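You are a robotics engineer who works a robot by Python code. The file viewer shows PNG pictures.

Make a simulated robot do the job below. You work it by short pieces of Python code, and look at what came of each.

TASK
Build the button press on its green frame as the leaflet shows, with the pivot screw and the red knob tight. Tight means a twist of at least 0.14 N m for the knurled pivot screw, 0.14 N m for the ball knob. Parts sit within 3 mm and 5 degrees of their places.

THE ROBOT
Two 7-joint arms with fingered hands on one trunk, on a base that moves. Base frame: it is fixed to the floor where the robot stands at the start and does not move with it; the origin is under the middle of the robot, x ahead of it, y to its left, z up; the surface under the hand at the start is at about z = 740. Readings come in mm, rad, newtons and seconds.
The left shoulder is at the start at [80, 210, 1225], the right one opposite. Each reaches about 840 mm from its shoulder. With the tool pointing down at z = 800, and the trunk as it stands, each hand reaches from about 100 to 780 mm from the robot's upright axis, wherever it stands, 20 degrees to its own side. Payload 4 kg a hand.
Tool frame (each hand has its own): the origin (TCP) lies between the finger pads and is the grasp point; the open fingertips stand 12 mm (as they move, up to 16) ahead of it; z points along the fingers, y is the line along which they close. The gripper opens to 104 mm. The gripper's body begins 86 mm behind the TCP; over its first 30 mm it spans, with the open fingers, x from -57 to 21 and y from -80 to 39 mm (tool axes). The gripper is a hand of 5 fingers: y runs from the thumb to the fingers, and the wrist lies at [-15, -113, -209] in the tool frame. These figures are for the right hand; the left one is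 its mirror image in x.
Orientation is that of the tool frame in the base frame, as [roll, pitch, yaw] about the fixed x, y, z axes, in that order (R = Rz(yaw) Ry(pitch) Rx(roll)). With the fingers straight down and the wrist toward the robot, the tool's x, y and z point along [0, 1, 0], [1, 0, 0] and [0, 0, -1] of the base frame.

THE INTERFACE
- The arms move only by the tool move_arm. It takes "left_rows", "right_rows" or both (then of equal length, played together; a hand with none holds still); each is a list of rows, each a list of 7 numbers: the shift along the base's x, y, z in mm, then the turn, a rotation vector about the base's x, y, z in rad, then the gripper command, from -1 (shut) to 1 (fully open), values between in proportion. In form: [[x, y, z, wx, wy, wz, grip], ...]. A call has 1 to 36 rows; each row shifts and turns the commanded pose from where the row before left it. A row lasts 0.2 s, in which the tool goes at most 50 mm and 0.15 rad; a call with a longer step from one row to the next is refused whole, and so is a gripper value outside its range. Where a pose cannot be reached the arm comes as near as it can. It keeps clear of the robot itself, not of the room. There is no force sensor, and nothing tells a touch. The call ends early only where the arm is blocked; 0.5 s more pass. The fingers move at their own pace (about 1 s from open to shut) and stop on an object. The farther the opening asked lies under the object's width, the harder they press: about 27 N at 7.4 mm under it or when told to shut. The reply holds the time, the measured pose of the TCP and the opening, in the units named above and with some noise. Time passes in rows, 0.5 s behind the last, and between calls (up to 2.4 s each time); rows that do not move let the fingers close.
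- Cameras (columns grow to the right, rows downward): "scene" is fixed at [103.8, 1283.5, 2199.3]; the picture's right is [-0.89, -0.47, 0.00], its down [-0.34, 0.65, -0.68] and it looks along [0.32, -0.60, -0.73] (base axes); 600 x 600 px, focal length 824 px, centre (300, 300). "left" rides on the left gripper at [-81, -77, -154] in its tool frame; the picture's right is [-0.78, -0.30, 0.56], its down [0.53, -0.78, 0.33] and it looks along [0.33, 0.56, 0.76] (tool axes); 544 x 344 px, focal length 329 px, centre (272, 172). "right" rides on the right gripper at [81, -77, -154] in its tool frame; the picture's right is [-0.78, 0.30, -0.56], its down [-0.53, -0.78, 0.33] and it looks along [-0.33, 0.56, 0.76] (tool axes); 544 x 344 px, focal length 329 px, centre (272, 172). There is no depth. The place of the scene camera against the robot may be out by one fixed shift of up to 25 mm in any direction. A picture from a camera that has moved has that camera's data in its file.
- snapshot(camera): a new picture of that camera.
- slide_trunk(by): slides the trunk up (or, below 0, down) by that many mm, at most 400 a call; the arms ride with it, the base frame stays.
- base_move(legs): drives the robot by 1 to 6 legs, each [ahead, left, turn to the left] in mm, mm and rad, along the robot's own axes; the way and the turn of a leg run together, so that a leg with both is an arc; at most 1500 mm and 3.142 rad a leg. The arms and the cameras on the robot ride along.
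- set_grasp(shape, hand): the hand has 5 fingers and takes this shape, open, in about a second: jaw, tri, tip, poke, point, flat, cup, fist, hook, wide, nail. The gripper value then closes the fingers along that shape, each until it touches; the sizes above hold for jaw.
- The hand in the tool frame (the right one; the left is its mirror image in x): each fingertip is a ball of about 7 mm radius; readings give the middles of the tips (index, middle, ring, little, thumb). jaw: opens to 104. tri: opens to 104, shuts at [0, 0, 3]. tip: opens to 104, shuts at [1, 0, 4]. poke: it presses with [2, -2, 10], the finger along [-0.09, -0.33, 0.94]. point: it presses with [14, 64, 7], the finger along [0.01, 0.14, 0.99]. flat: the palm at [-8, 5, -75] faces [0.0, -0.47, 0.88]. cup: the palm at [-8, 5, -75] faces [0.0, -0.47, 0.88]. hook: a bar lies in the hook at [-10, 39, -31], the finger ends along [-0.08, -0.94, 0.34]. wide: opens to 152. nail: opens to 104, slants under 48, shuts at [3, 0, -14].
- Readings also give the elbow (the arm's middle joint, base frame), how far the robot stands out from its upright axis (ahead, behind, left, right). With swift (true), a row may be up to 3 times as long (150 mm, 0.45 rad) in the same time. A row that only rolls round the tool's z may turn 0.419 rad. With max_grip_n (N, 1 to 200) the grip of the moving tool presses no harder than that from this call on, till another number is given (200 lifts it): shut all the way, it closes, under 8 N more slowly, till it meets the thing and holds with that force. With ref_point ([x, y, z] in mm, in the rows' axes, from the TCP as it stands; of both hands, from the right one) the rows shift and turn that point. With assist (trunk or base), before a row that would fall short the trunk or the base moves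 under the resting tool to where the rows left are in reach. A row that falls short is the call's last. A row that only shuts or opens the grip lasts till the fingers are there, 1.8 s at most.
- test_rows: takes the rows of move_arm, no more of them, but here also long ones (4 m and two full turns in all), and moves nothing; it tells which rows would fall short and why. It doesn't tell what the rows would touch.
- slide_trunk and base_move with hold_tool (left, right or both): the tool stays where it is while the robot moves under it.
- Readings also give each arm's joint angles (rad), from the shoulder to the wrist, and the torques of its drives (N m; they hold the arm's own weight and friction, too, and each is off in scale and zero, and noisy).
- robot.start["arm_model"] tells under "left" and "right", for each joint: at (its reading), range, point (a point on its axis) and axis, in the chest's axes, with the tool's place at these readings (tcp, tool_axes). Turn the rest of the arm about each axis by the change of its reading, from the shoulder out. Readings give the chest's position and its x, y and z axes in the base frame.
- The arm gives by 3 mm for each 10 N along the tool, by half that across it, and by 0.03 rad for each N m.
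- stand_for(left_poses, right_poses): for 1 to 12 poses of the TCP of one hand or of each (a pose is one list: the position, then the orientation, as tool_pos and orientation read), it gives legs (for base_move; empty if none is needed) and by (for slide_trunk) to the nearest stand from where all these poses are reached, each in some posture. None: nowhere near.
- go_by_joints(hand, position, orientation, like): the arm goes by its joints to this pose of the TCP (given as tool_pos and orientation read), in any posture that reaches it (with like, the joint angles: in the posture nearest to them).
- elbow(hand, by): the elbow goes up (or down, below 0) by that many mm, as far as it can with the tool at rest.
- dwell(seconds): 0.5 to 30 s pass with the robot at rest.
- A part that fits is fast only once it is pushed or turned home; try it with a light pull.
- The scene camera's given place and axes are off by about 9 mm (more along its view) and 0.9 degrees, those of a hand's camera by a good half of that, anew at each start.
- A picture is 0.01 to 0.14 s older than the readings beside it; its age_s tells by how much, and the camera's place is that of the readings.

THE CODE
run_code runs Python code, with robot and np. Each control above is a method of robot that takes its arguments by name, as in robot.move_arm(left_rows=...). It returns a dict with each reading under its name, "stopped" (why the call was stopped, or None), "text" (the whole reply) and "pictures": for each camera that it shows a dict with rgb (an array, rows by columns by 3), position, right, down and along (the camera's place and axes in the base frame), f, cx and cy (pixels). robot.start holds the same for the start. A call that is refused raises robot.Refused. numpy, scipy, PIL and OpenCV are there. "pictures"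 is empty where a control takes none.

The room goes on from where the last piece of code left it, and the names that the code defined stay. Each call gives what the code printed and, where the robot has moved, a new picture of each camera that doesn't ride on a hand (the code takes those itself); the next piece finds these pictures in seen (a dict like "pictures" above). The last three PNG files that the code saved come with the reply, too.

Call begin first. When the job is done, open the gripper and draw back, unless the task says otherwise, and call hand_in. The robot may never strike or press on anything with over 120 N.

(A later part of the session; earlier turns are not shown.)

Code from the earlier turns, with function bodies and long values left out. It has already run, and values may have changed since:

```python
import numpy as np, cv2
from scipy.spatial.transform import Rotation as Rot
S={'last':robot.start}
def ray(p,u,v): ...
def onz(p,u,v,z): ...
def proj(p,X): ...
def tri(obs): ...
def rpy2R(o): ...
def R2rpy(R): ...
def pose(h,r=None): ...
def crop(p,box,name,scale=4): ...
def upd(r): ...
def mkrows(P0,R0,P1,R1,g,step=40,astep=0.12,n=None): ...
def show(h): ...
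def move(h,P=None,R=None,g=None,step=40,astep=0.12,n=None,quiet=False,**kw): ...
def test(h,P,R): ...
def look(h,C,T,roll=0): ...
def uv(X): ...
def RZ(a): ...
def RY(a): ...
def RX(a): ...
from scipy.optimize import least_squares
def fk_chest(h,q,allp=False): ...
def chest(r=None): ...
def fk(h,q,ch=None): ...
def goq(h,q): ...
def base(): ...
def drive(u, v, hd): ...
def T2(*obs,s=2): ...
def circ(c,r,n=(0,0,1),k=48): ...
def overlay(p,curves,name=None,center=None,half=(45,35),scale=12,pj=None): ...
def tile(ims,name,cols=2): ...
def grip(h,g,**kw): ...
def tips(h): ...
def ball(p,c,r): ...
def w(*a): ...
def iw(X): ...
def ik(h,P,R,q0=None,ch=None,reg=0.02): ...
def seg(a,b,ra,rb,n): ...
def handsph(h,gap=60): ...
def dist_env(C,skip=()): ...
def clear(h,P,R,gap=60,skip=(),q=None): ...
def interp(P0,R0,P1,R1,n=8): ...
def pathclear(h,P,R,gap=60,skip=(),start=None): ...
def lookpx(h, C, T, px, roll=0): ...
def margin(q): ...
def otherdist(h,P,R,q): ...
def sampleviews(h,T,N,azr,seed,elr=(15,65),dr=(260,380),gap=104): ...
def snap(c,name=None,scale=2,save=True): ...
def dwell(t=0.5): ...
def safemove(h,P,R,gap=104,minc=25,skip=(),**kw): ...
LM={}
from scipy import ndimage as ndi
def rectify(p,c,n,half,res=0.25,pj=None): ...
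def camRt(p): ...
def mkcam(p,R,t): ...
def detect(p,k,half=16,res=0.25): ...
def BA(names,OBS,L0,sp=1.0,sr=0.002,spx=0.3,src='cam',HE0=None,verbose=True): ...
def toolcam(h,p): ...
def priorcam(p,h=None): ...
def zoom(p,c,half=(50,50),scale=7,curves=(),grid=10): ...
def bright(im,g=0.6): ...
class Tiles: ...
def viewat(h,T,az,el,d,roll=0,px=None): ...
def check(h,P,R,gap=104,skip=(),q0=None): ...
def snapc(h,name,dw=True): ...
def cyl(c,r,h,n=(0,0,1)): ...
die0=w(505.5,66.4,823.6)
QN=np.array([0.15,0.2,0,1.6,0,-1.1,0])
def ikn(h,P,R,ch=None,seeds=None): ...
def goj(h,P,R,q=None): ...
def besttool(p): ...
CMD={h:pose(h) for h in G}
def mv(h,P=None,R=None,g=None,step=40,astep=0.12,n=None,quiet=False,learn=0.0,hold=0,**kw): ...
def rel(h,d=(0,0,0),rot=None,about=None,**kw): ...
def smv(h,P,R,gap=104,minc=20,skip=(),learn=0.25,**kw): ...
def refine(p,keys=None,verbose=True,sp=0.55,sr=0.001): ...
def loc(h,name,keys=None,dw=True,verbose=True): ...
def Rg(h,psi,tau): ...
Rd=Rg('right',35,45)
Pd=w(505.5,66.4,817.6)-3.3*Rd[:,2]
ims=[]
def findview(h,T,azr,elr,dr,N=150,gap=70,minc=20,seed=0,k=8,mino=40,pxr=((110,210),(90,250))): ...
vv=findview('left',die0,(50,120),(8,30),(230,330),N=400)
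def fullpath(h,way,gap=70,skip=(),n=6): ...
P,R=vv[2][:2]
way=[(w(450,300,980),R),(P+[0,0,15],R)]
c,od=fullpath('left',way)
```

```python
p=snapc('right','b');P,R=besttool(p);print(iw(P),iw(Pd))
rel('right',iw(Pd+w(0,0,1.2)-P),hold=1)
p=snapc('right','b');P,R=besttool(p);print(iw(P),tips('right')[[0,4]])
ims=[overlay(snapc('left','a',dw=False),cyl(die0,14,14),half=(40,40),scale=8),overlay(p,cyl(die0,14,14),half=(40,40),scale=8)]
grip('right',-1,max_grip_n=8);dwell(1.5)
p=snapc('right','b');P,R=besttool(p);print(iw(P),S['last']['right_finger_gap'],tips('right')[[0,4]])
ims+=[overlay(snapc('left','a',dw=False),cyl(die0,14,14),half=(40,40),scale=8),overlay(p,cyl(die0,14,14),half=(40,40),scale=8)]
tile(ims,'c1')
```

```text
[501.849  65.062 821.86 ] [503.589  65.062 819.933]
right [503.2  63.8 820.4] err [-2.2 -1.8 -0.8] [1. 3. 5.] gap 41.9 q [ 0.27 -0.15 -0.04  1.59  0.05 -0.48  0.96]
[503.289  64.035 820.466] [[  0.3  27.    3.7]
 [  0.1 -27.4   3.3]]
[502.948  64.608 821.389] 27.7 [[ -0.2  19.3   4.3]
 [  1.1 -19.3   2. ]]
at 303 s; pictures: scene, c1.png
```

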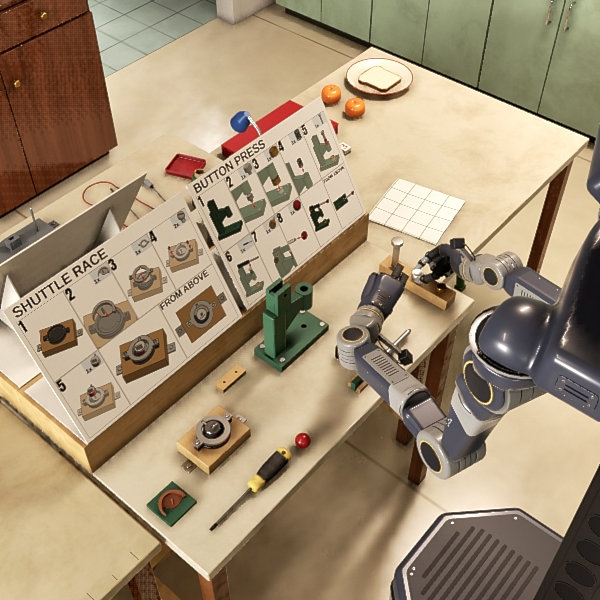

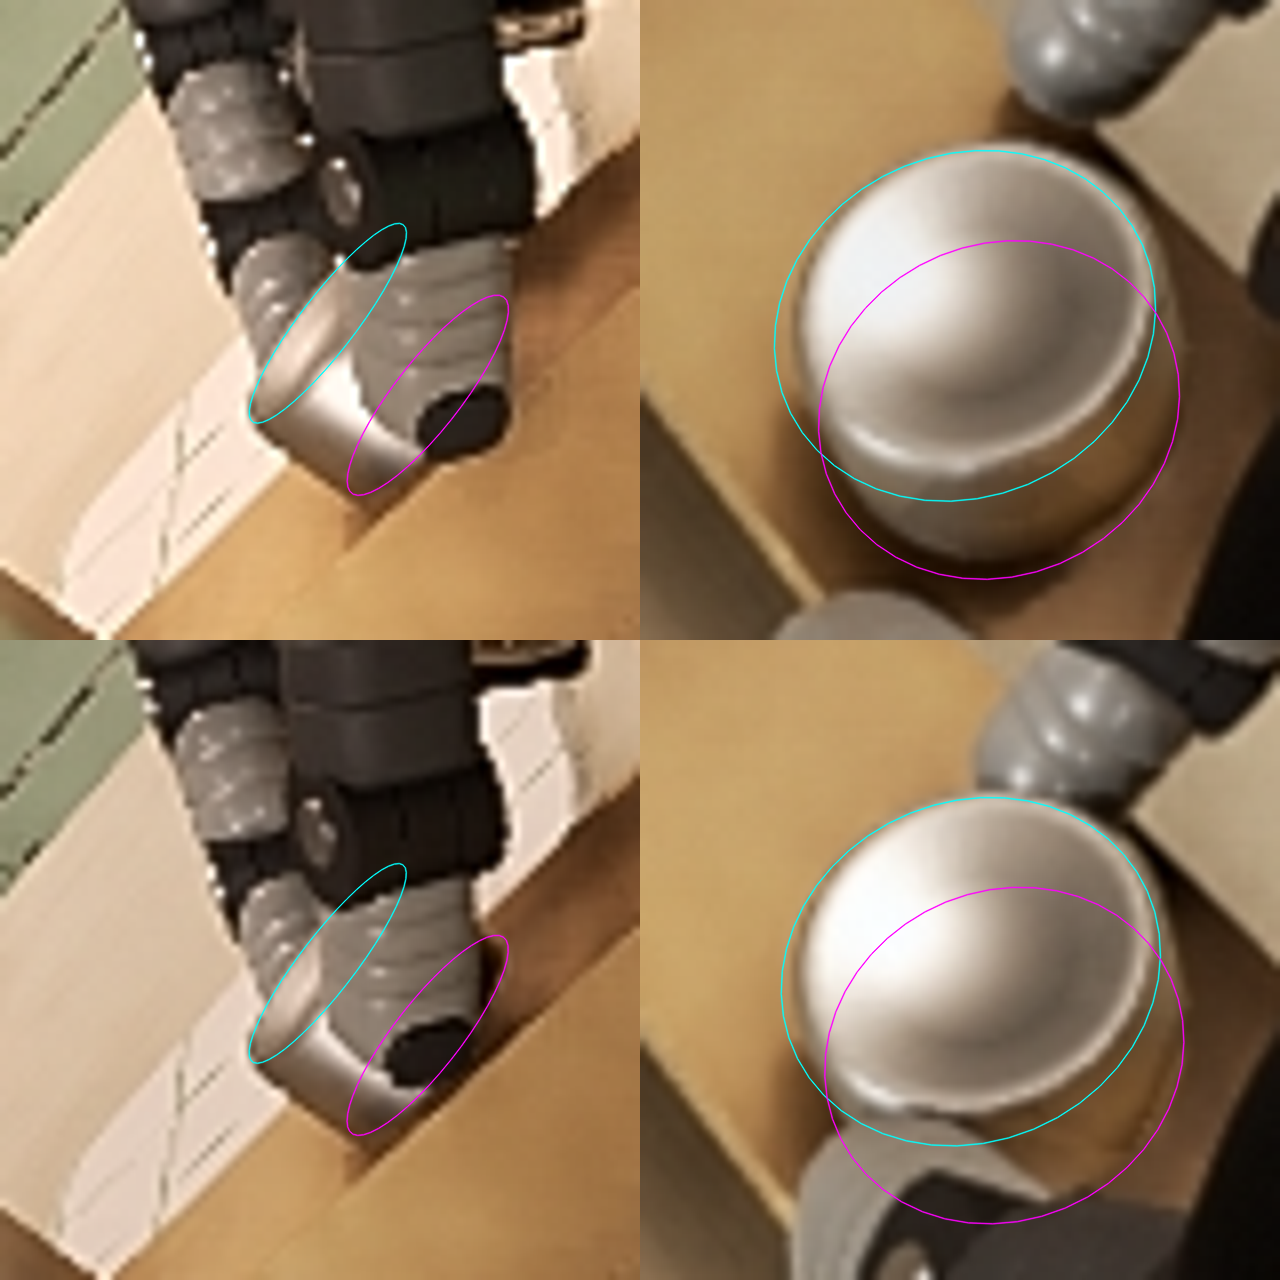

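```python
rel('right',(0,0,20),step=3)
rel('right',(0,0,20),step=8,hold=1)
p=snapc('right','b');P,R=besttool(p);print(iw(P),S['last']['right_finger_gap'],tips('right')[[0,4]])
c=die0+[0,0,39]
t=Tiles([snapc('left','a',dw=False),p],c-[0,0,8],half=(45,45),scale=9,cols=2,g=0.9,curves=cyl(c,14,14)+cyl(c-[0,0,14],5.5,14))
```

```text
right [503.5  64.  841.7] err [-1.8 -1.5  0.5] [-0.  4.  4.] gap 24.3 q [ 0.27 -0.15 -0.04  1.66  0.04 -0.55  0.97]
right [503.7  64.7 861.6] err [-1.6 -0.9  0.4] [-0.  4.  4.] gap 24.3 q [ 0.27 -0.14 -0.04  1.73  0.04 -0.61  0.98]
[503.583  64.192 861.494] 24.3 [[ -0.4  18.8   4.7]
 [ -0.3 -18.3   3.1]]
at 306 s; pictures: scene, c1.png
```

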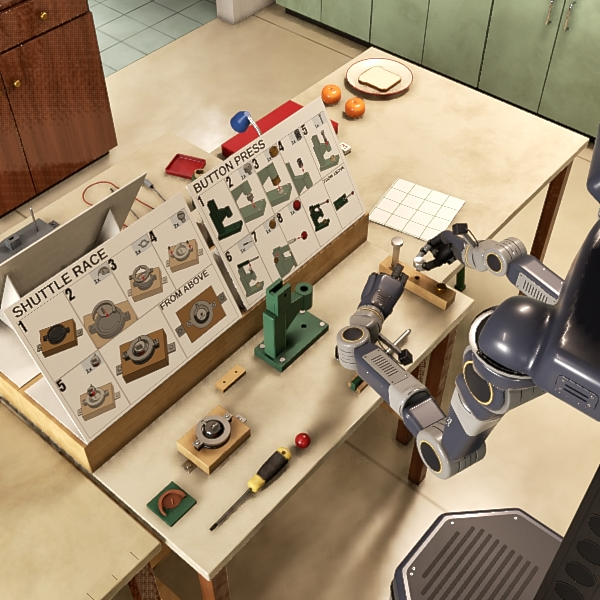

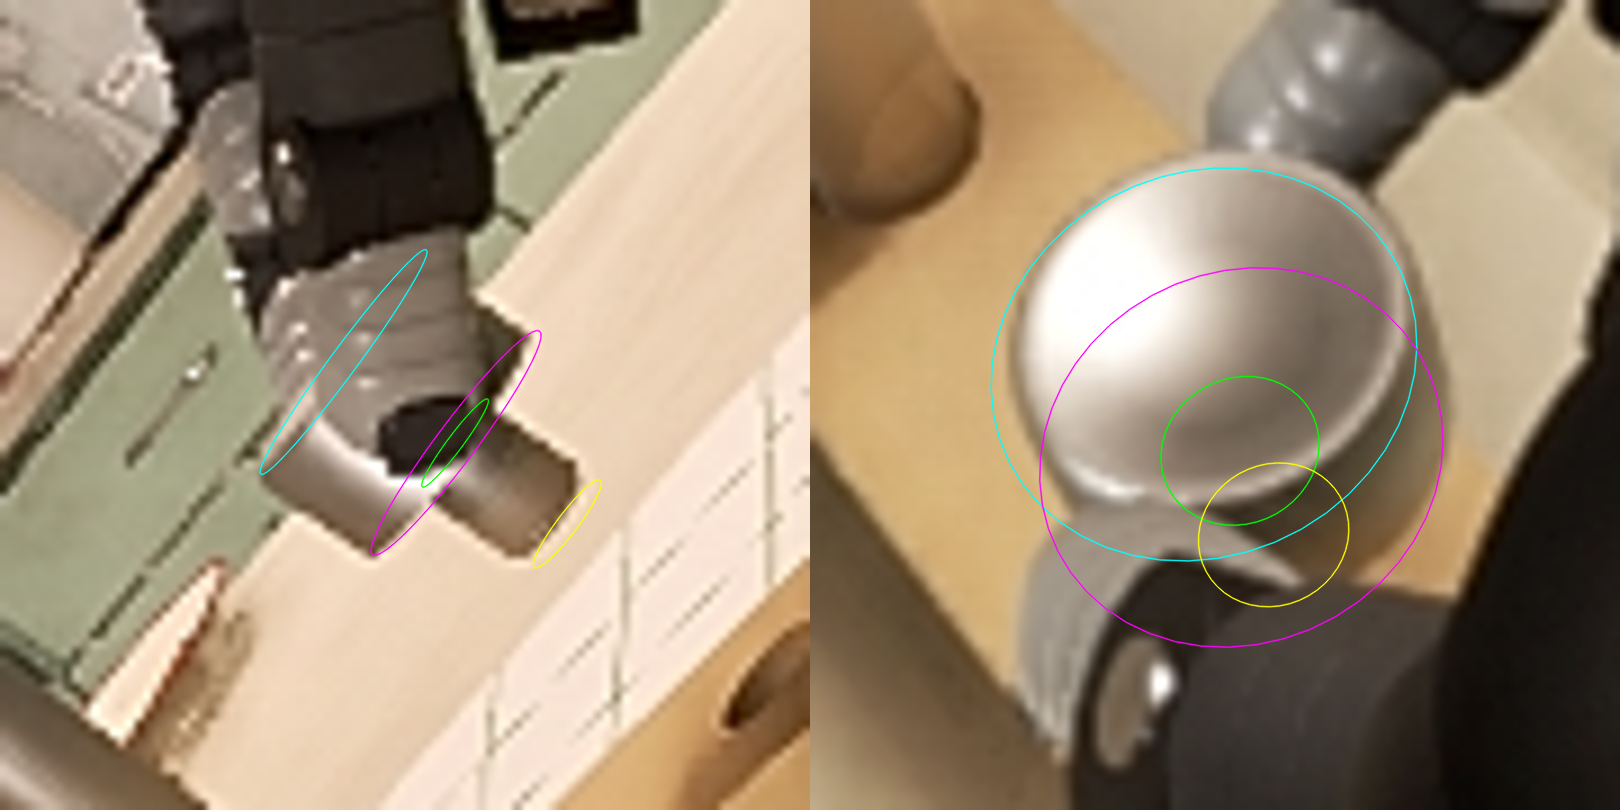

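```python
def pair(tag):
    a=loc('left',tag+'L',verbose=False);b=loc('right',tag+'R',dw=False,verbose=False);return a,b
def intool(a,b):
    # camera a expressed in the tool frame of the hand that carries camera b
    P,R=besttool(b);Ra,ta=camRt(a);return mkcam(a,R.T@Ra,R.T@(ta-P))
a,b=pair('d0');V0=intool(a,b)
Rn=Rg('right',105,45)
smv('right',w(485,70,872),Rn,gap=30,minc=12)
a,b=pair('d1');V1=intool(a,b);VR=toolcam('right',b)
up=np.array([0.707,0,-0.707]);c0=np.array([0,0,3.3])+up*4.5
t=Tiles([V0,V1,VR],c0-up*10,half=(35,35),scale=9,cols=3,g=0.9,curves=cyl(c0,14,14,up)+cyl(c0-14*up,6,12,up))
```

```text
path too close (11.1, 'ram')
at 307 s; pictures: scene, c1.png
```

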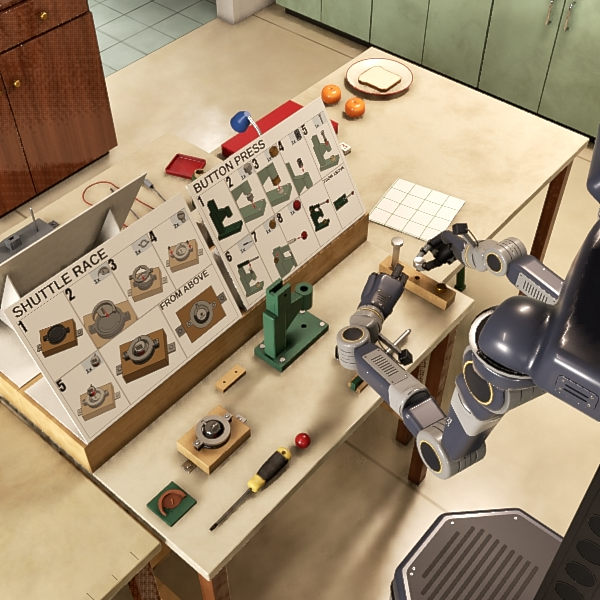

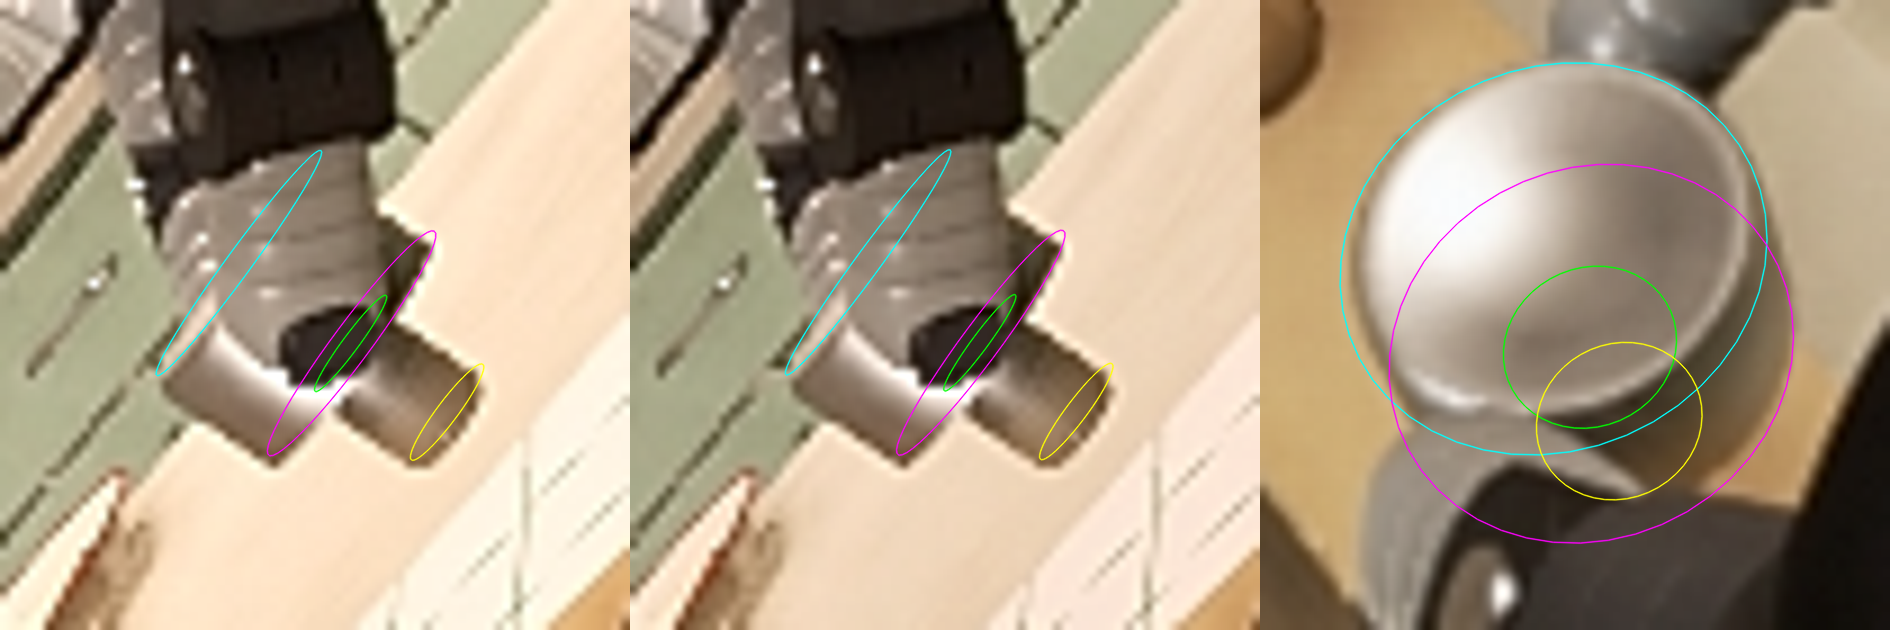

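```python
smv('right',w(470,66,878),Rd,gap=30,minc=10)
smv('right',w(470,66,878),Rn,gap=30,minc=12)
a,b=pair('d1');V1=intool(a,b);VR=toolcam('right',b)
t=Tiles([V0,V1,VR],c0-up*10,half=(35,35),scale=9,cols=3,g=0.9,curves=cyl(c0,14,14,up)+cyl(c0-14*up,6,12,up))
```

```text
right [468.6  66.6 880.1] err [-1.4  0.6  2.1] [-0.  4.  6.] gap 24.3 q [ 0.28 -0.26 -0.01  1.87  0.09 -0.64  0.92]
right [468.1  66.3 877.8] err [-1.9  0.3 -0.2] [-0.  0.  2.] gap 24.2 q [ 0.4   0.42  0.35  1.2   0.83 -1.72 -0.62]
at 312 s; pictures: scene, c1.png
```

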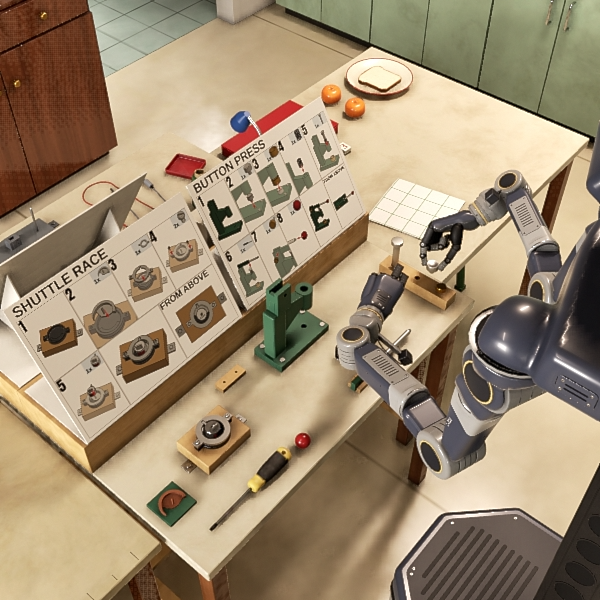

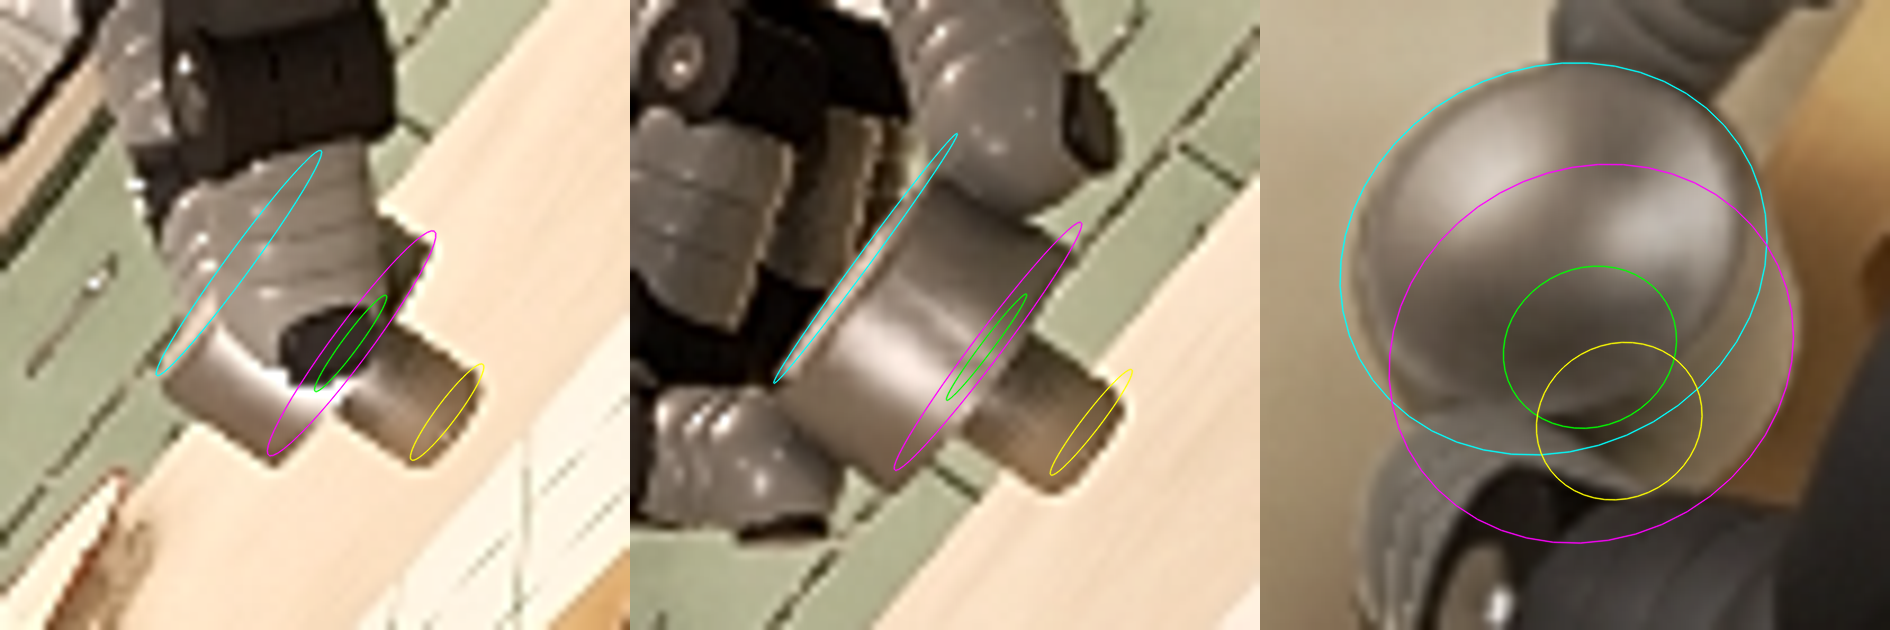

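```python
from scipy.spatial import ConvexHull
def axdir(n0,a,b):
    n0=np.array(n0,float);n0/=np.linalg.norm(n0);e1=np.cross(n0,[0,1.,0] if abs(n0[1])<0.9 else [1.,0,0]);e1/=np.linalg.norm(e1);e2=np.cross(n0,e1)
    n=n0+a*e1+b*e2;return n/np.linalg.norm(n)
def hullof(p,c,n,piece):
    pts=np.concatenate([proj(p,circ(c-n*d,r,n,72)[:-1]) for d,r in piece]);H=ConvexHull(pts);return pts[H.vertices],H.equations
def sdist(eq,u):return (u@eq[:,:2].T+eq[:,2]).max(1)
def edgepts(p,c,n,pieces,rng=2.5,thr=6,skipf=None,extra=()):
    im=cv2.GaussianBlur(p['rgb'].astype(np.float32),(0,0),0.6);out=[]
    hs=[hullof(p,c,n,pc) for pc in pieces]
    for k,(v,eq) in enumerate(hs):
        vv_=np.r_[v,v[:1]];L=np.r_[0,np.cumsum(np.linalg.norm(np.diff(vv_,axis=0),axis=1))];s=np.arange(0,L[-1],1.5)
        U_=np.c_[np.interp(s,L,vv_[:,0]),np.interp(s,L,vv_[:,1])]
        N_=eq[(U_@eq[:,:2].T+eq[:,2]).argmax(1),:2]
        for u,nn in zip(U_,N_):
            if any(sdist(hs[j][1],u[None])[0]<1.5 for j in range(len(hs)) if j!=k):continue
            if skipf and skipf(u):continue
            tt=np.arange(-rng-0.5,rng+0.51,0.25);q=u+tt[:,None]*nn-0.5
            if q.min()<1 or q[:,0].max()>542 or q[:,1].max()>342:continue
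            pr=np.stack([ndi.map_coordinates(im[...,ch],[q[:,1],q[:,0]],order=1) for ch in range(3)],1)
            g=np.linalg.norm(pr[4:]-pr[:-4],axis=1);i=g.argmax()
            if g[i]<thr or i in (0,len(g)-1):continue
            lo=max(0,i-3);ww=np.maximum(g[lo:i+4]-0.7*g[i],0);out.append((k,u+nn*(tt[2:-2][lo:i+4]@ww/ww.sum())))
    return out
def fitrev(views,c,n,piecef,par=(),skips=None,rngs=(3,2,1.2),soff=None,fixdir=False,name='c1',half=(35,35),scale=9,cols=3,g=0.9,thr=6,parsig=1.0,possig=5):
    c=np.array(c,float);n=np.array(n,float);n/=np.linalg.norm(n);par0=np.array(par,float);par=par0.copy();nv=len(views);soff=np.array(soff or [0.5]*nv,float);off=np.zeros((nv,2));c00=c.copy();n00=n.copy()
    def sh(p,o):q=dict(p);q['cx']=p['cx']+o[0];q['cy']=p['cy']+o[1];return q
    for rg in rngs:
        E=[edgepts(sh(p,off[i]),c,n,piecef(par),rg,thr,skips[i] if skips else None) for i,p in enumerate(views)]
        def un(x):return c+x[:3],axdir(n,x[3]/30,x[4]/30),x[5:5+len(par)],x[5+len(par):].reshape(nv,2)
        def f(x):
            cc,nn,pp,oo=un(x);r=[];pcs=piecef(pp)
            for i,p in enumerate(views):
                for k in range(len(pcs)):
                    u=np.array([e[1] for e in E[i] if e[0]==k])
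                    if len(u):r.append(sdist(hullof(sh(p,oo[i]),cc,nn,pcs[k])[1],u)/0.4)
            r=np.concatenate(r);r=np.sign(r)*np.sqrt(np.log1p(r**2))*0.7
            return np.r_[r,(oo/soff[:,None]).ravel(),(pp-par0)/parsig,(cc-c00)/possig,(nn-n00)/(1e-4 if fixdir else 0.15)]
        x=least_squares(f,np.r_[np.zeros(5),par,off.ravel()],diff_step=None,max_nfev=25).x
        c,n,par,off=un(x)
    ims=[]
    for i,p in enumerate(views):
        q=sh(p,off[i]);q['rgb']=bright(p['rgb'],g);pcs=piecef(par);al=[d for pc in pcs for d,r in pc];cen=proj(q,c-n*(min(al)+max(al))/2)
        im=overlay(q,[circ(c-n*d,r,n) for pc in pcs for d,r in (pc[0],pc[-1])],center=cen,half=half,scale=scale).copy();o=np.array([int(cen[0]-half[0]),int(cen[1]-half[1])])
        for k,u in E[i]:cv2.circle(im,tuple(map(int,(u-o)*scale)),2,(255,0,0),-1)
        ims.append(im)
    if name:tile(ims,name,cols)
    print('c',c,'n',n,'par',par,'off',off.ravel().round(1));return c,n,par
def tilemask(t,i,boxes):
    tw=2*t.half[0]*t.scale;th_=2*t.half[1]*t.scale
    def f(u):
        x=(u[0]-t.o[i][0])*t.scale+(i%t.cols)*tw;y=(u[1]-t.o[i][1])*t.scale+(i//t.cols)*th_
        return any(a<=x<=c_ and b<=y<=d for a,b,c_,d in boxes)
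    return f
diep=lambda q:[[(0,q[0]-0.8),(0.8,q[0]),(q[2]-0.5,q[0]),(q[2],q[0]-0.5)],[(q[2],q[1]),(q[2]+q[3]-1.5,q[1]),(q[2]+q[3],q[1]-1.5)]]
sk=[tilemask(t,0,[(0,0,380,345)]),tilemask(t,1,[(630,0,1030,225),(630,0,845,465),(630,0,900,300)]),tilemask(t,2,[(1260,395,1640,630),(1540,0,1730,110)])]
dc,dn,dpar=fitrev([V0,V1,VR],c0+[0,2,0],up,diep,(13.5,6,14,12.5),skips=sk,soff=[0.7,0.7,0.05])
print(np.degrees(np.arccos(dn@up)))
```

```text
c [2.534 1.507 1.182] n [ 0.721  0.009 -0.693] par [13.992  5.806 14.065 12.922] off [-0.9  0.8 -0.9  0.7  0.   0. ]
1.6049466648227781
at 312 s; pictures: c1.png
```

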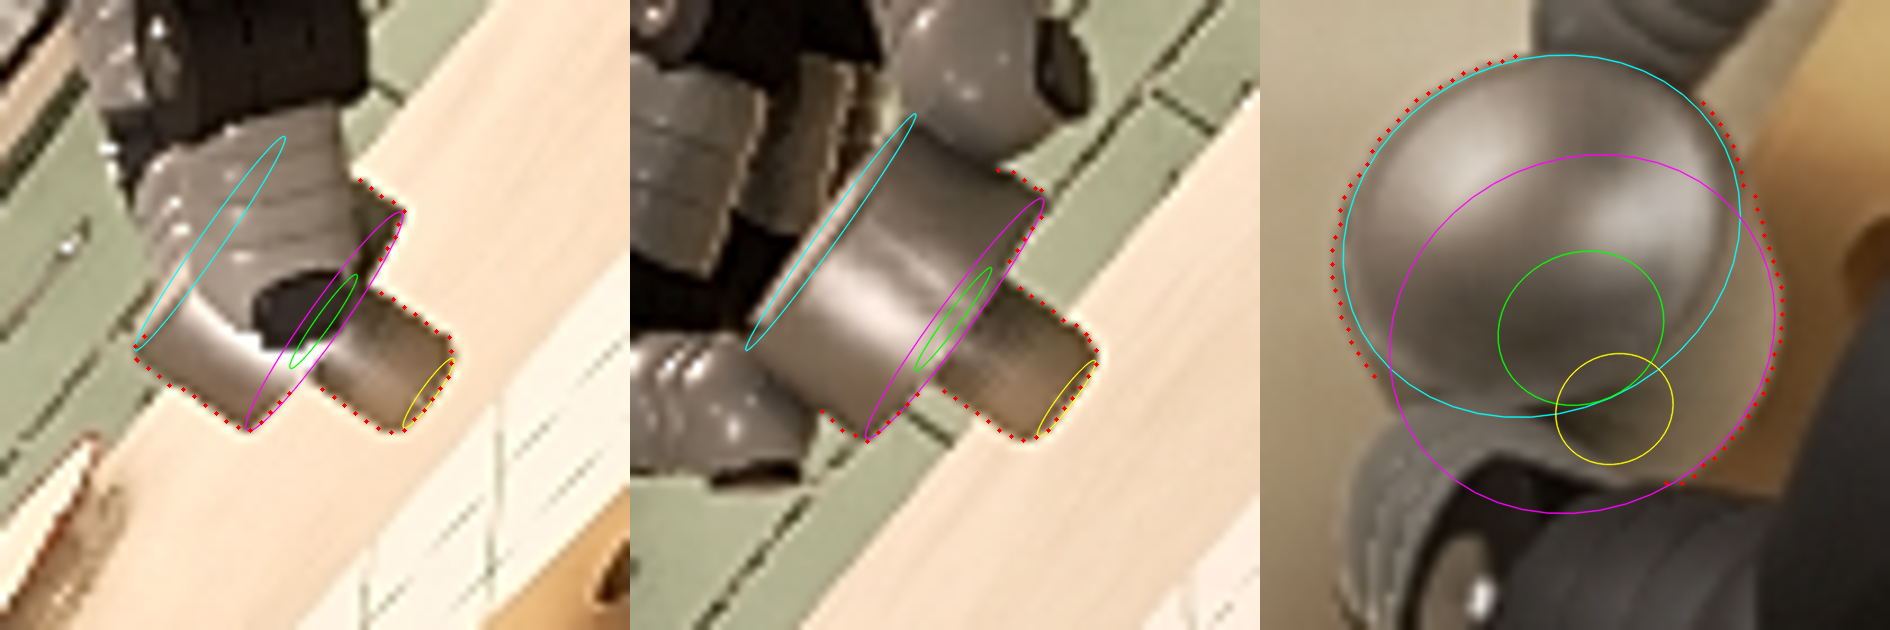

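```python
OTHER={}
def armsph(hh,P,R,q,gap=70):
    s=handsph(hh,gap);C=s[:,:3]@R.T+P;_,_,pts=fk(hh,q);e=np.array(seg(pts[3],pts[5],58,48,6)+seg(pts[1],pts[3],60,58,6));return np.r_[C,e[:,:3]],np.r_[s[:,3],e[:,3]]
def otherdist(h,P,R,q):
    o='left' if h=='right' else 'right'
    A,ra=armsph(h,P,R,q);B,rb=armsph(o,*(OTHER[o] if o in OTHER else pose(o)+(S['last'][o+'_joint angles'],)))
    return (np.linalg.norm(A[:,None]-B[None],axis=2)-ra[:,None]-rb[None]).min()
def alignR(R,nt,nw):
    # smallest turn of R that puts the tool-frame axis nt along world nw
    a=R@nt;v=np.cross(a,nw);s=np.linalg.norm(v)
    return (Rot.from_rotvec(v/s*np.arctan2(s,a@nw)).as_matrix() if s>1e-9 else np.eye(3))@R
Z=np.array([0,0,1.])
Ri=alignR(Rg('right',75,45),dn,Z);dtip=dc-dn*27
Pi=LM['die']-Ri@dtip
qi=ikn('right',Pi,Ri)[0];print(iw(Pi),qi);OTHER['right']=(Pi,Ri,qi)
vv=findview('left',LM['die']+[0,0,5],(15,50),(12,28),(230,320),N=400)
OTHER.clear()
```

```text
[612.909 345.188 825.397] [-0.154  0.398 -0.169  1.017  0.445 -0.458  0.586]
0 [ 20.2  13.4 296.3   0.9] [537. 438. 840.] [ 0.12 -0.02 -0.04  1.34  1.64 -0.62 -2.08] (26.1, 'cheek') 48 [345. 172.]
1 [ 22.7  12.8 304.1   1.2] [530. 424. 903.] [ 0.13 -0.05 -0.03  1.42  1.8  -0.81 -2.53] (47.1, 'cheek') 52 [421. 228.]
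2 [ 18.3  15.9 302.4   0.9] [534. 432. 880.] [ 0.12 -0.07 -0.06  1.39  1.9  -0.63 -2.28] (32.6, 'cheek') 70 [395. 220.]
3 [ 24.2  14.2 317.2   1. ] [526. 454. 848.] [ 0.16 -0.03  0.01  1.39  1.51 -0.76 -2.01] (20.7, 'left') 65 [347. 166.]
4 [ 16.7  18.6 291.5   1. ] [538. 438. 847.] [ 0.06 -0.03 -0.09  1.49  1.07 -0.46 -1.56] (20.5, 'cheek') 46 [339. 151.]
5 [ 19.1  15.6 311.8   0.7] [526. 431. 880.] [ 0.14 -0.06 -0.03  1.33  2.01 -0.75 -2.26] (37.2, 'left') 76 [389. 245.]
6 [ 28.7  17.7 314.7   0.9] [537. 443. 862.] [ 0.17  0.09  0.03  1.32  1.45 -0.95 -1.93] (28.9, 'cheek') 61 [347. 198.]
7 [ 18.   21.3 296.2   0.8] [528. 472. 837.] [ 0.09 -0.08 -0.06  1.51  0.97 -0.39 -1.23] (23.5, 'left') 82 [375. 111.]
at 312 s; pictures: none, as the robot has not moved
```

```python
P,R=vv[1][:2]
way=[(w(470,300,930),R),(P,R)]
c,od=fullpath('left',way)
if c>20 and od>30:
    for P_,R_ in way:smv('left',P_,R_,gap=70)
    way=[(w(490,130,900),Ri),(w(575,250,870),Ri),(Pi+w(-10,-45,8),Ri)]
    c,od=fullpath('right',way,gap=30,skip=('frame',))
    if c>15 and od>25:
        for P_,R_ in way:mv('right',P_,R_,step=25,learn=0.3)
        a,b=pair('d2')
        P,R=besttool(b);print(iw(P-CMD['right'][0]),S['last']['right_finger_gap'])
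        cur=[x@R.T+P for x in cyl(dc,14,14,dn)+cyl(dc-14*dn,5.8,13,dn)]+[circ(LM['die'],6.2)]
        t=Tiles([a,b],LM['die']+w(-5,-20,15),half=(80,80),scale=5,cols=2,g=0.8,curves=cur)
```

```text
fullpath (47.1, 'cheek') other 83 margin 0.23 [-0.14 -0.05  0.23  1.42  1.82 -0.79 -2.53]
left [468.5 298.8 930.3] err [-1.5 -1.2  0.3] [-1.  6. -6.] gap 68.2 q [-0.37 -0.19 -0.08  1.63  2.12 -0.28 -2.8 ]
left [527.9 425.6 900.6] err [-2.3  1.9 -2.5] [-4.  4.  3.] gap 68.2 q [-0.22 -0.06  0.3   1.43  1.83 -0.78 -2.54]
fullpath (24.6, 'ram') other 97 margin 0.36 [-0.2   0.33  0.08  1.13  0.55 -0.58  0.33]
right [488.1 131.7 899. ] err [-1.9  1.7 -1. ] [-5.  4. -2.] gap 24.2 q [ 0.11  0.03  0.31  1.69  0.81 -1.13 -0.02]
right [573.3 251.4 871.3] err [-1.7  1.4  1.3] [ 2. -2.  2.] gap 24.2 q [-0.12  0.21  0.13  1.4   0.59 -0.78  0.28]
right [602.  301.1 834.4] err [-0.9  0.9  1. ] [ 2. -2.  2.] gap 24.2 q [-0.2   0.32  0.09  1.15  0.56 -0.58  0.32]
[-0.653  0.793  0.92 ] 24.2
at 320 s; pictures: scene, c1.png
```

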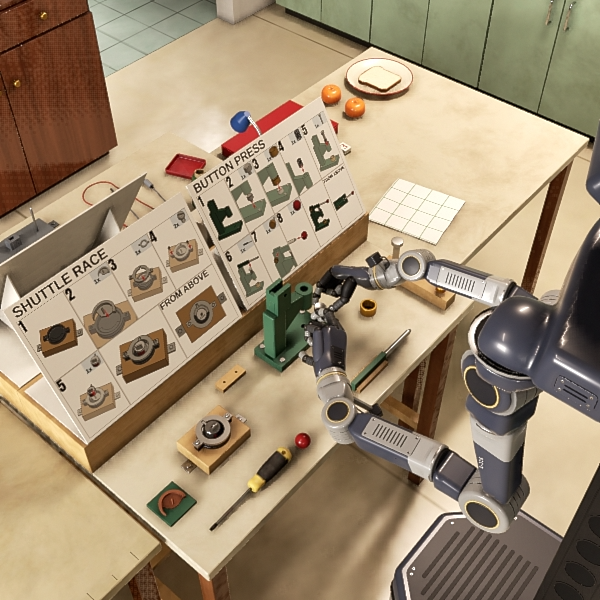

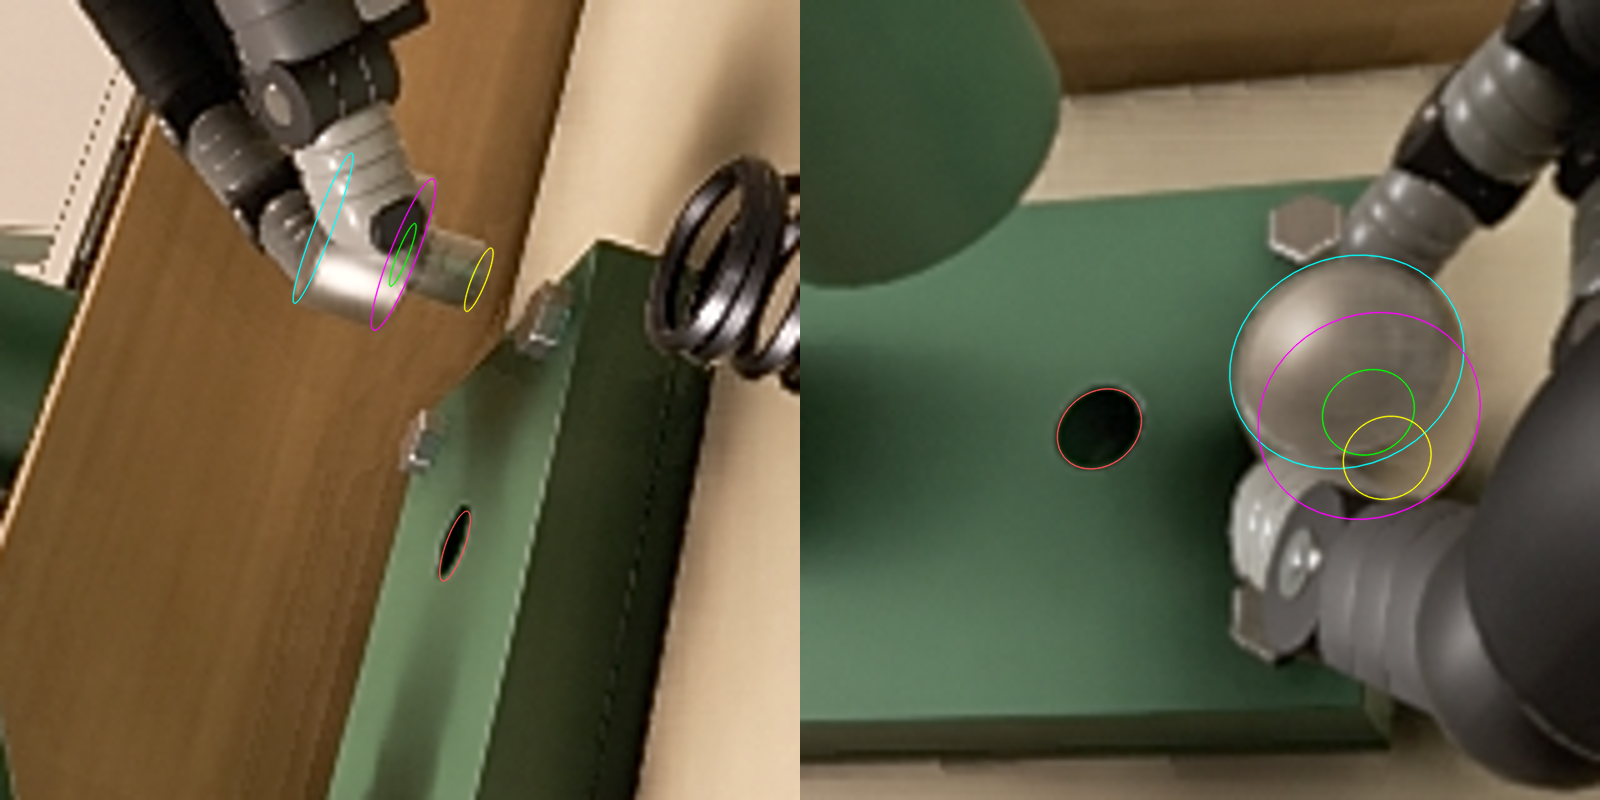

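```python
def servo(h,Pt,Rt,name='s',keys=None,tol=0.35,it=3,gain=1.0,verbose=True):
    for i in range(it):
        p=loc(h,name,keys,verbose=verbose);P,R=besttool(p);e=Pt-P;er=Rot.from_matrix(Rt@R.T).as_rotvec()
        print(' servo err',iw(e).round(2),(iw(er)*1000).round(0))
        if np.linalg.norm(e)<tol and np.linalg.norm(er)<0.008:break
        if i==it-1:break
        mv(h,CMD[h][0]+gain*e,Rot.from_rotvec(er*gain).as_matrix()@CMD[h][1] if np.linalg.norm(er)>0.005 else None,quiet=True,hold=1)
    return p
mv('right',Pi+[0,0,5],Ri,step=12,hold=1)
b=servo('right',Pi+[0,0,3],Ri,it=4)
a=loc('left','a',dw=False)
P,R=besttool(b)
cur=[x@R.T+P for x in cyl(dc,14,14,dn)+cyl(dc-14*dn,5.8,13,dn)]+[circ(LM['die'],6.2)]
t=Tiles([a,b],LM['die']+w(0,0,15),half=(45,45),scale=9,cols=2,g=0.8,curves=cur)
```

```text
right [611.8 345.2 830.4] err [-1.1 -0.   0. ] [ 2. -2.  2.] gap 24.2 q [-0.3   0.38  0.08  1.05  0.45 -0.5   0.47]
loc {'guide': 0.2, 'FL': 0.47, 'w1': 0.13} [ 0.6  0.9  1.4 -0.7  0.3 -0.3]
 servo err [ 0.63  0.14 -2.15] [-2.  0. -1.]
loc {'guide': 0.1, 'FL': 0.1} [-0.5  1.9  1.1  0.4  0.1  0.6]
 servo err [ 0.53  0.71 -0.47] [-2.  1. -2.]
loc {'guide': 0.11, 'FL': 0.08} [ 0.4  1.6  2.   0.5 -0.2  0.5]
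 servo err [-0.37  0.48 -0.53] [-2.  1. -2.]
loc {'guide': 0.12, 'FL': 0.14} [-0.2  1.1  1.5  0.1  0.1  0.6]
 servo err [-0.04 -0.09  0.93] [-3.  1. -3.]
no landmarks
at 325 s; pictures: scene, c1.png
```

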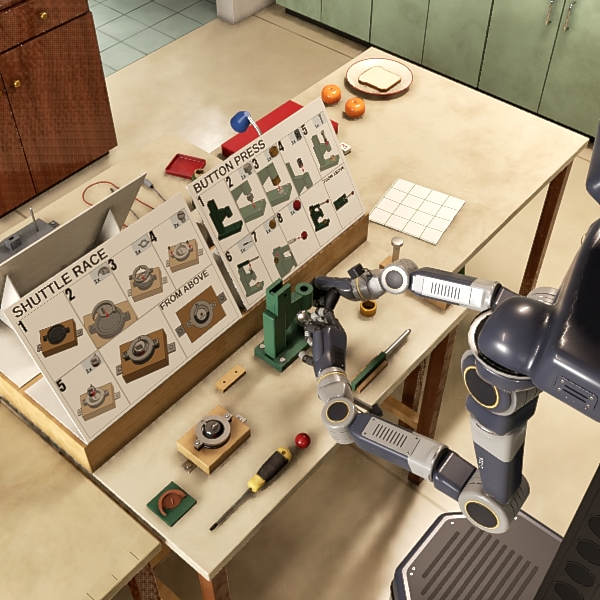

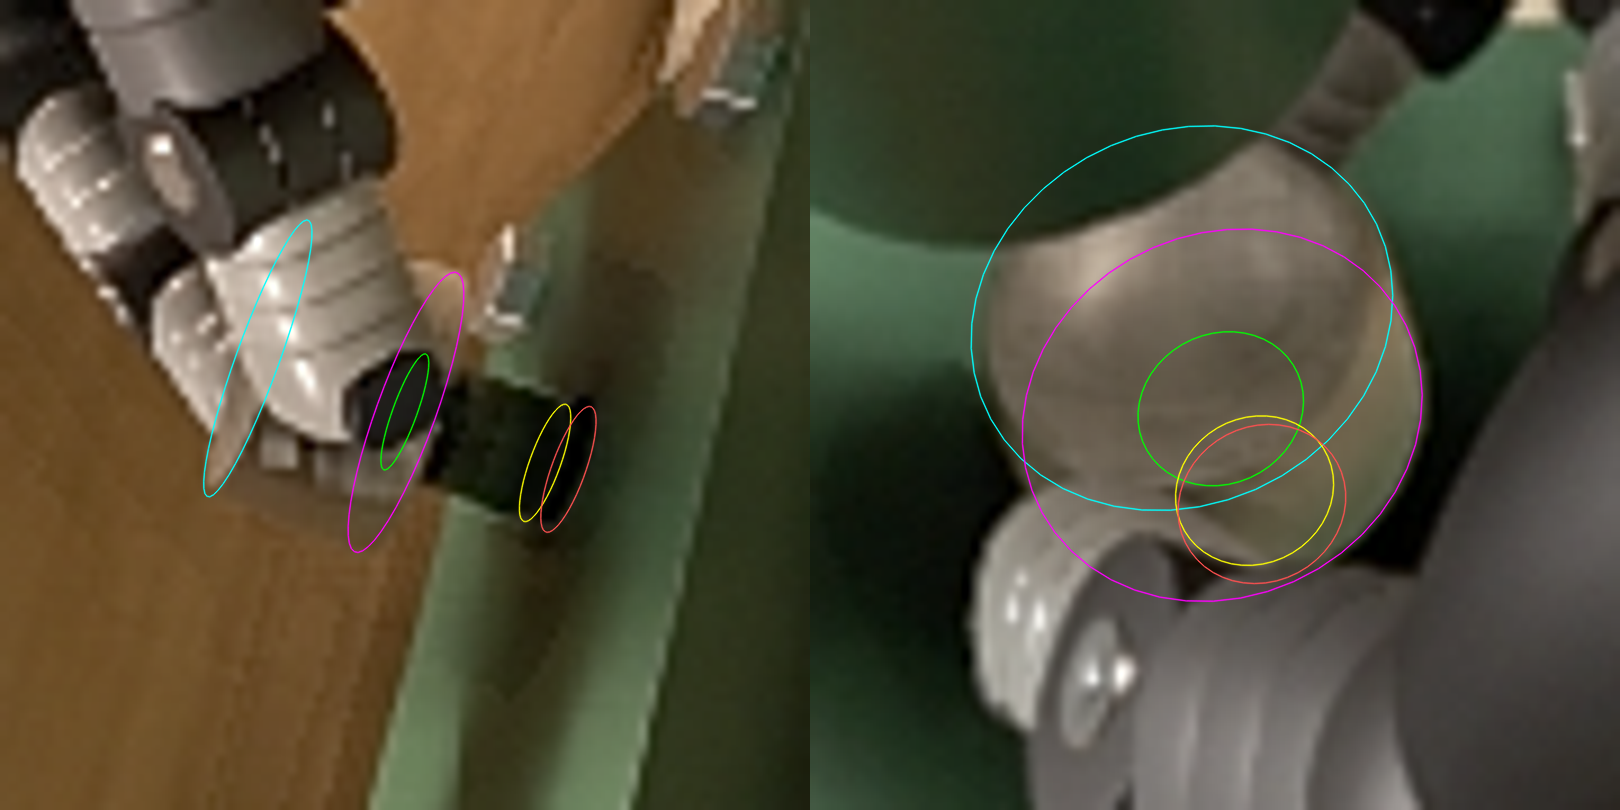

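```python
def diecheck():
    b=loc('right','b',verbose=False);a=loc('left','a',dw=False,verbose=False);P,R=besttool(b)
    print('tool-target',iw(P-Pi).round(1),'cmd',iw(P-CMD['right'][0]).round(1),S['last']['right_finger_gap'])
    cur=[x@R.T+P for x in cyl(dc,14,14,dn)+cyl(dc-14*dn,5.8,13,dn)]+[circ(LM['die'],6.2)]
    return [overlay(dict(p,rgb=bright(p['rgb'],0.7)),cur,center=proj(p,LM['die']+[0,0,12]),half=(40,35),scale=9) for p in (a,b)]
ims=[]
for dz in [4,4]:
    rel('right',(0,0,-dz),step=1.5,hold=1,quiet=True);ims+=diecheck()
tile(ims,'c1')
```

```text
tool-target [ 0.1  0.2 -1.6] cmd [-0.6 -1.1  0.5] 24.2
tool-target [ 0.4  0.6 -6.1] cmd [-0.4 -0.8  0. ] 24.2
at 328 s; pictures: scene, c1.png
```

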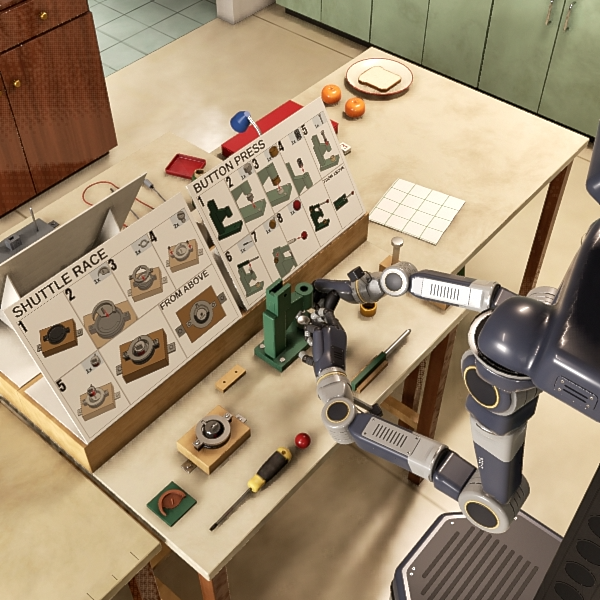

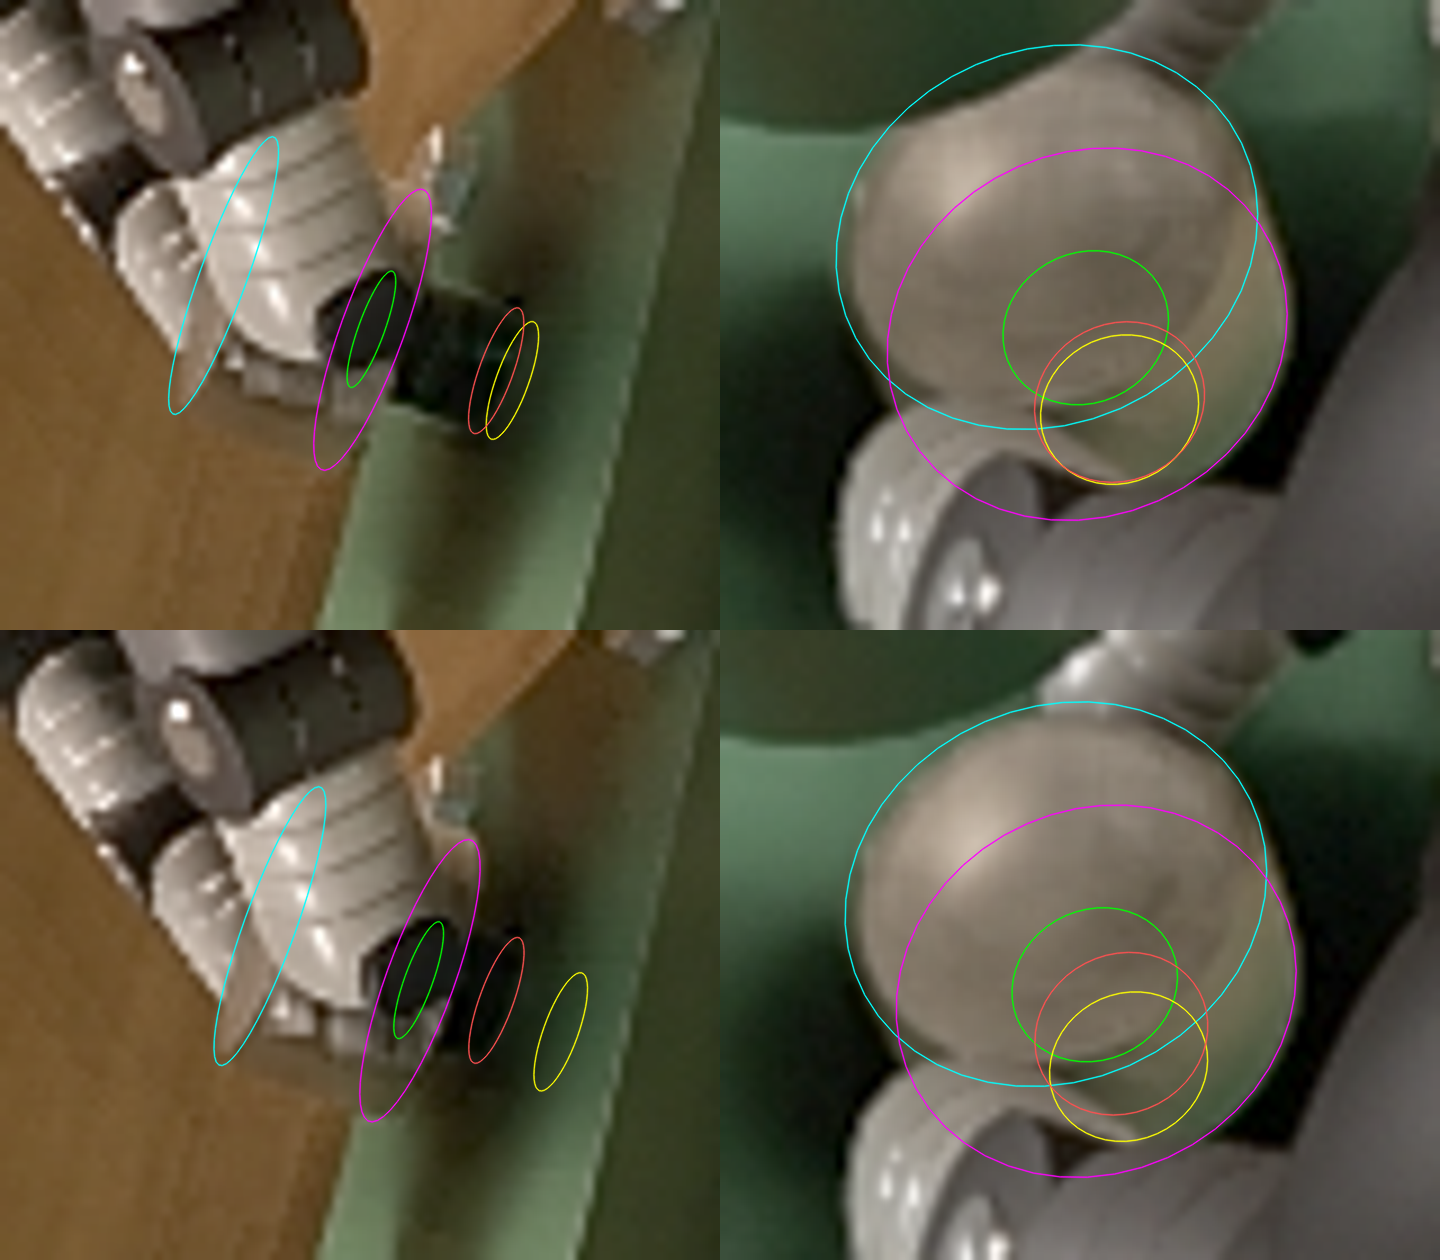

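```python
rel('right',(0,0,-6.8),step=1.5,hold=1,quiet=True);ims=diecheck()
grip('right',-0.15)
rel('right',(0,0,6),step=3,quiet=True)
rel('right',(-12,-50,25),step=12,hold=1)
b=loc('right','b');a=loc('left','a',dw=False)
cur=cyl(LM['die']+[0,0,14],14,14)
ims+=[overlay(dict(p,rgb=bright(p['rgb'],0.7)),cur,center=proj(p,LM['die']+[0,0,12]),half=(40,35),scale=9) for p in (a,b)]
tile(ims,'c1')
```

```text
tool-target [  0.1   0.1 -11.8] cmd [-0.6 -1.2  1.1] 24.2
right [603.2 295.  843.5] err [ 1.5 -1.5  0. ] [ 4. -0.  1.] gap 44.2 q [-0.19  0.31  0.09  1.18  0.55 -0.62  0.33]
loc {'guide': 0.04, 'FL': 0.21, 'BR': 0.07} [-1.3  0.5  0.6  0.6  0.5  0.6]
no landmarks
at 334 s; pictures: scene, c1.png
```

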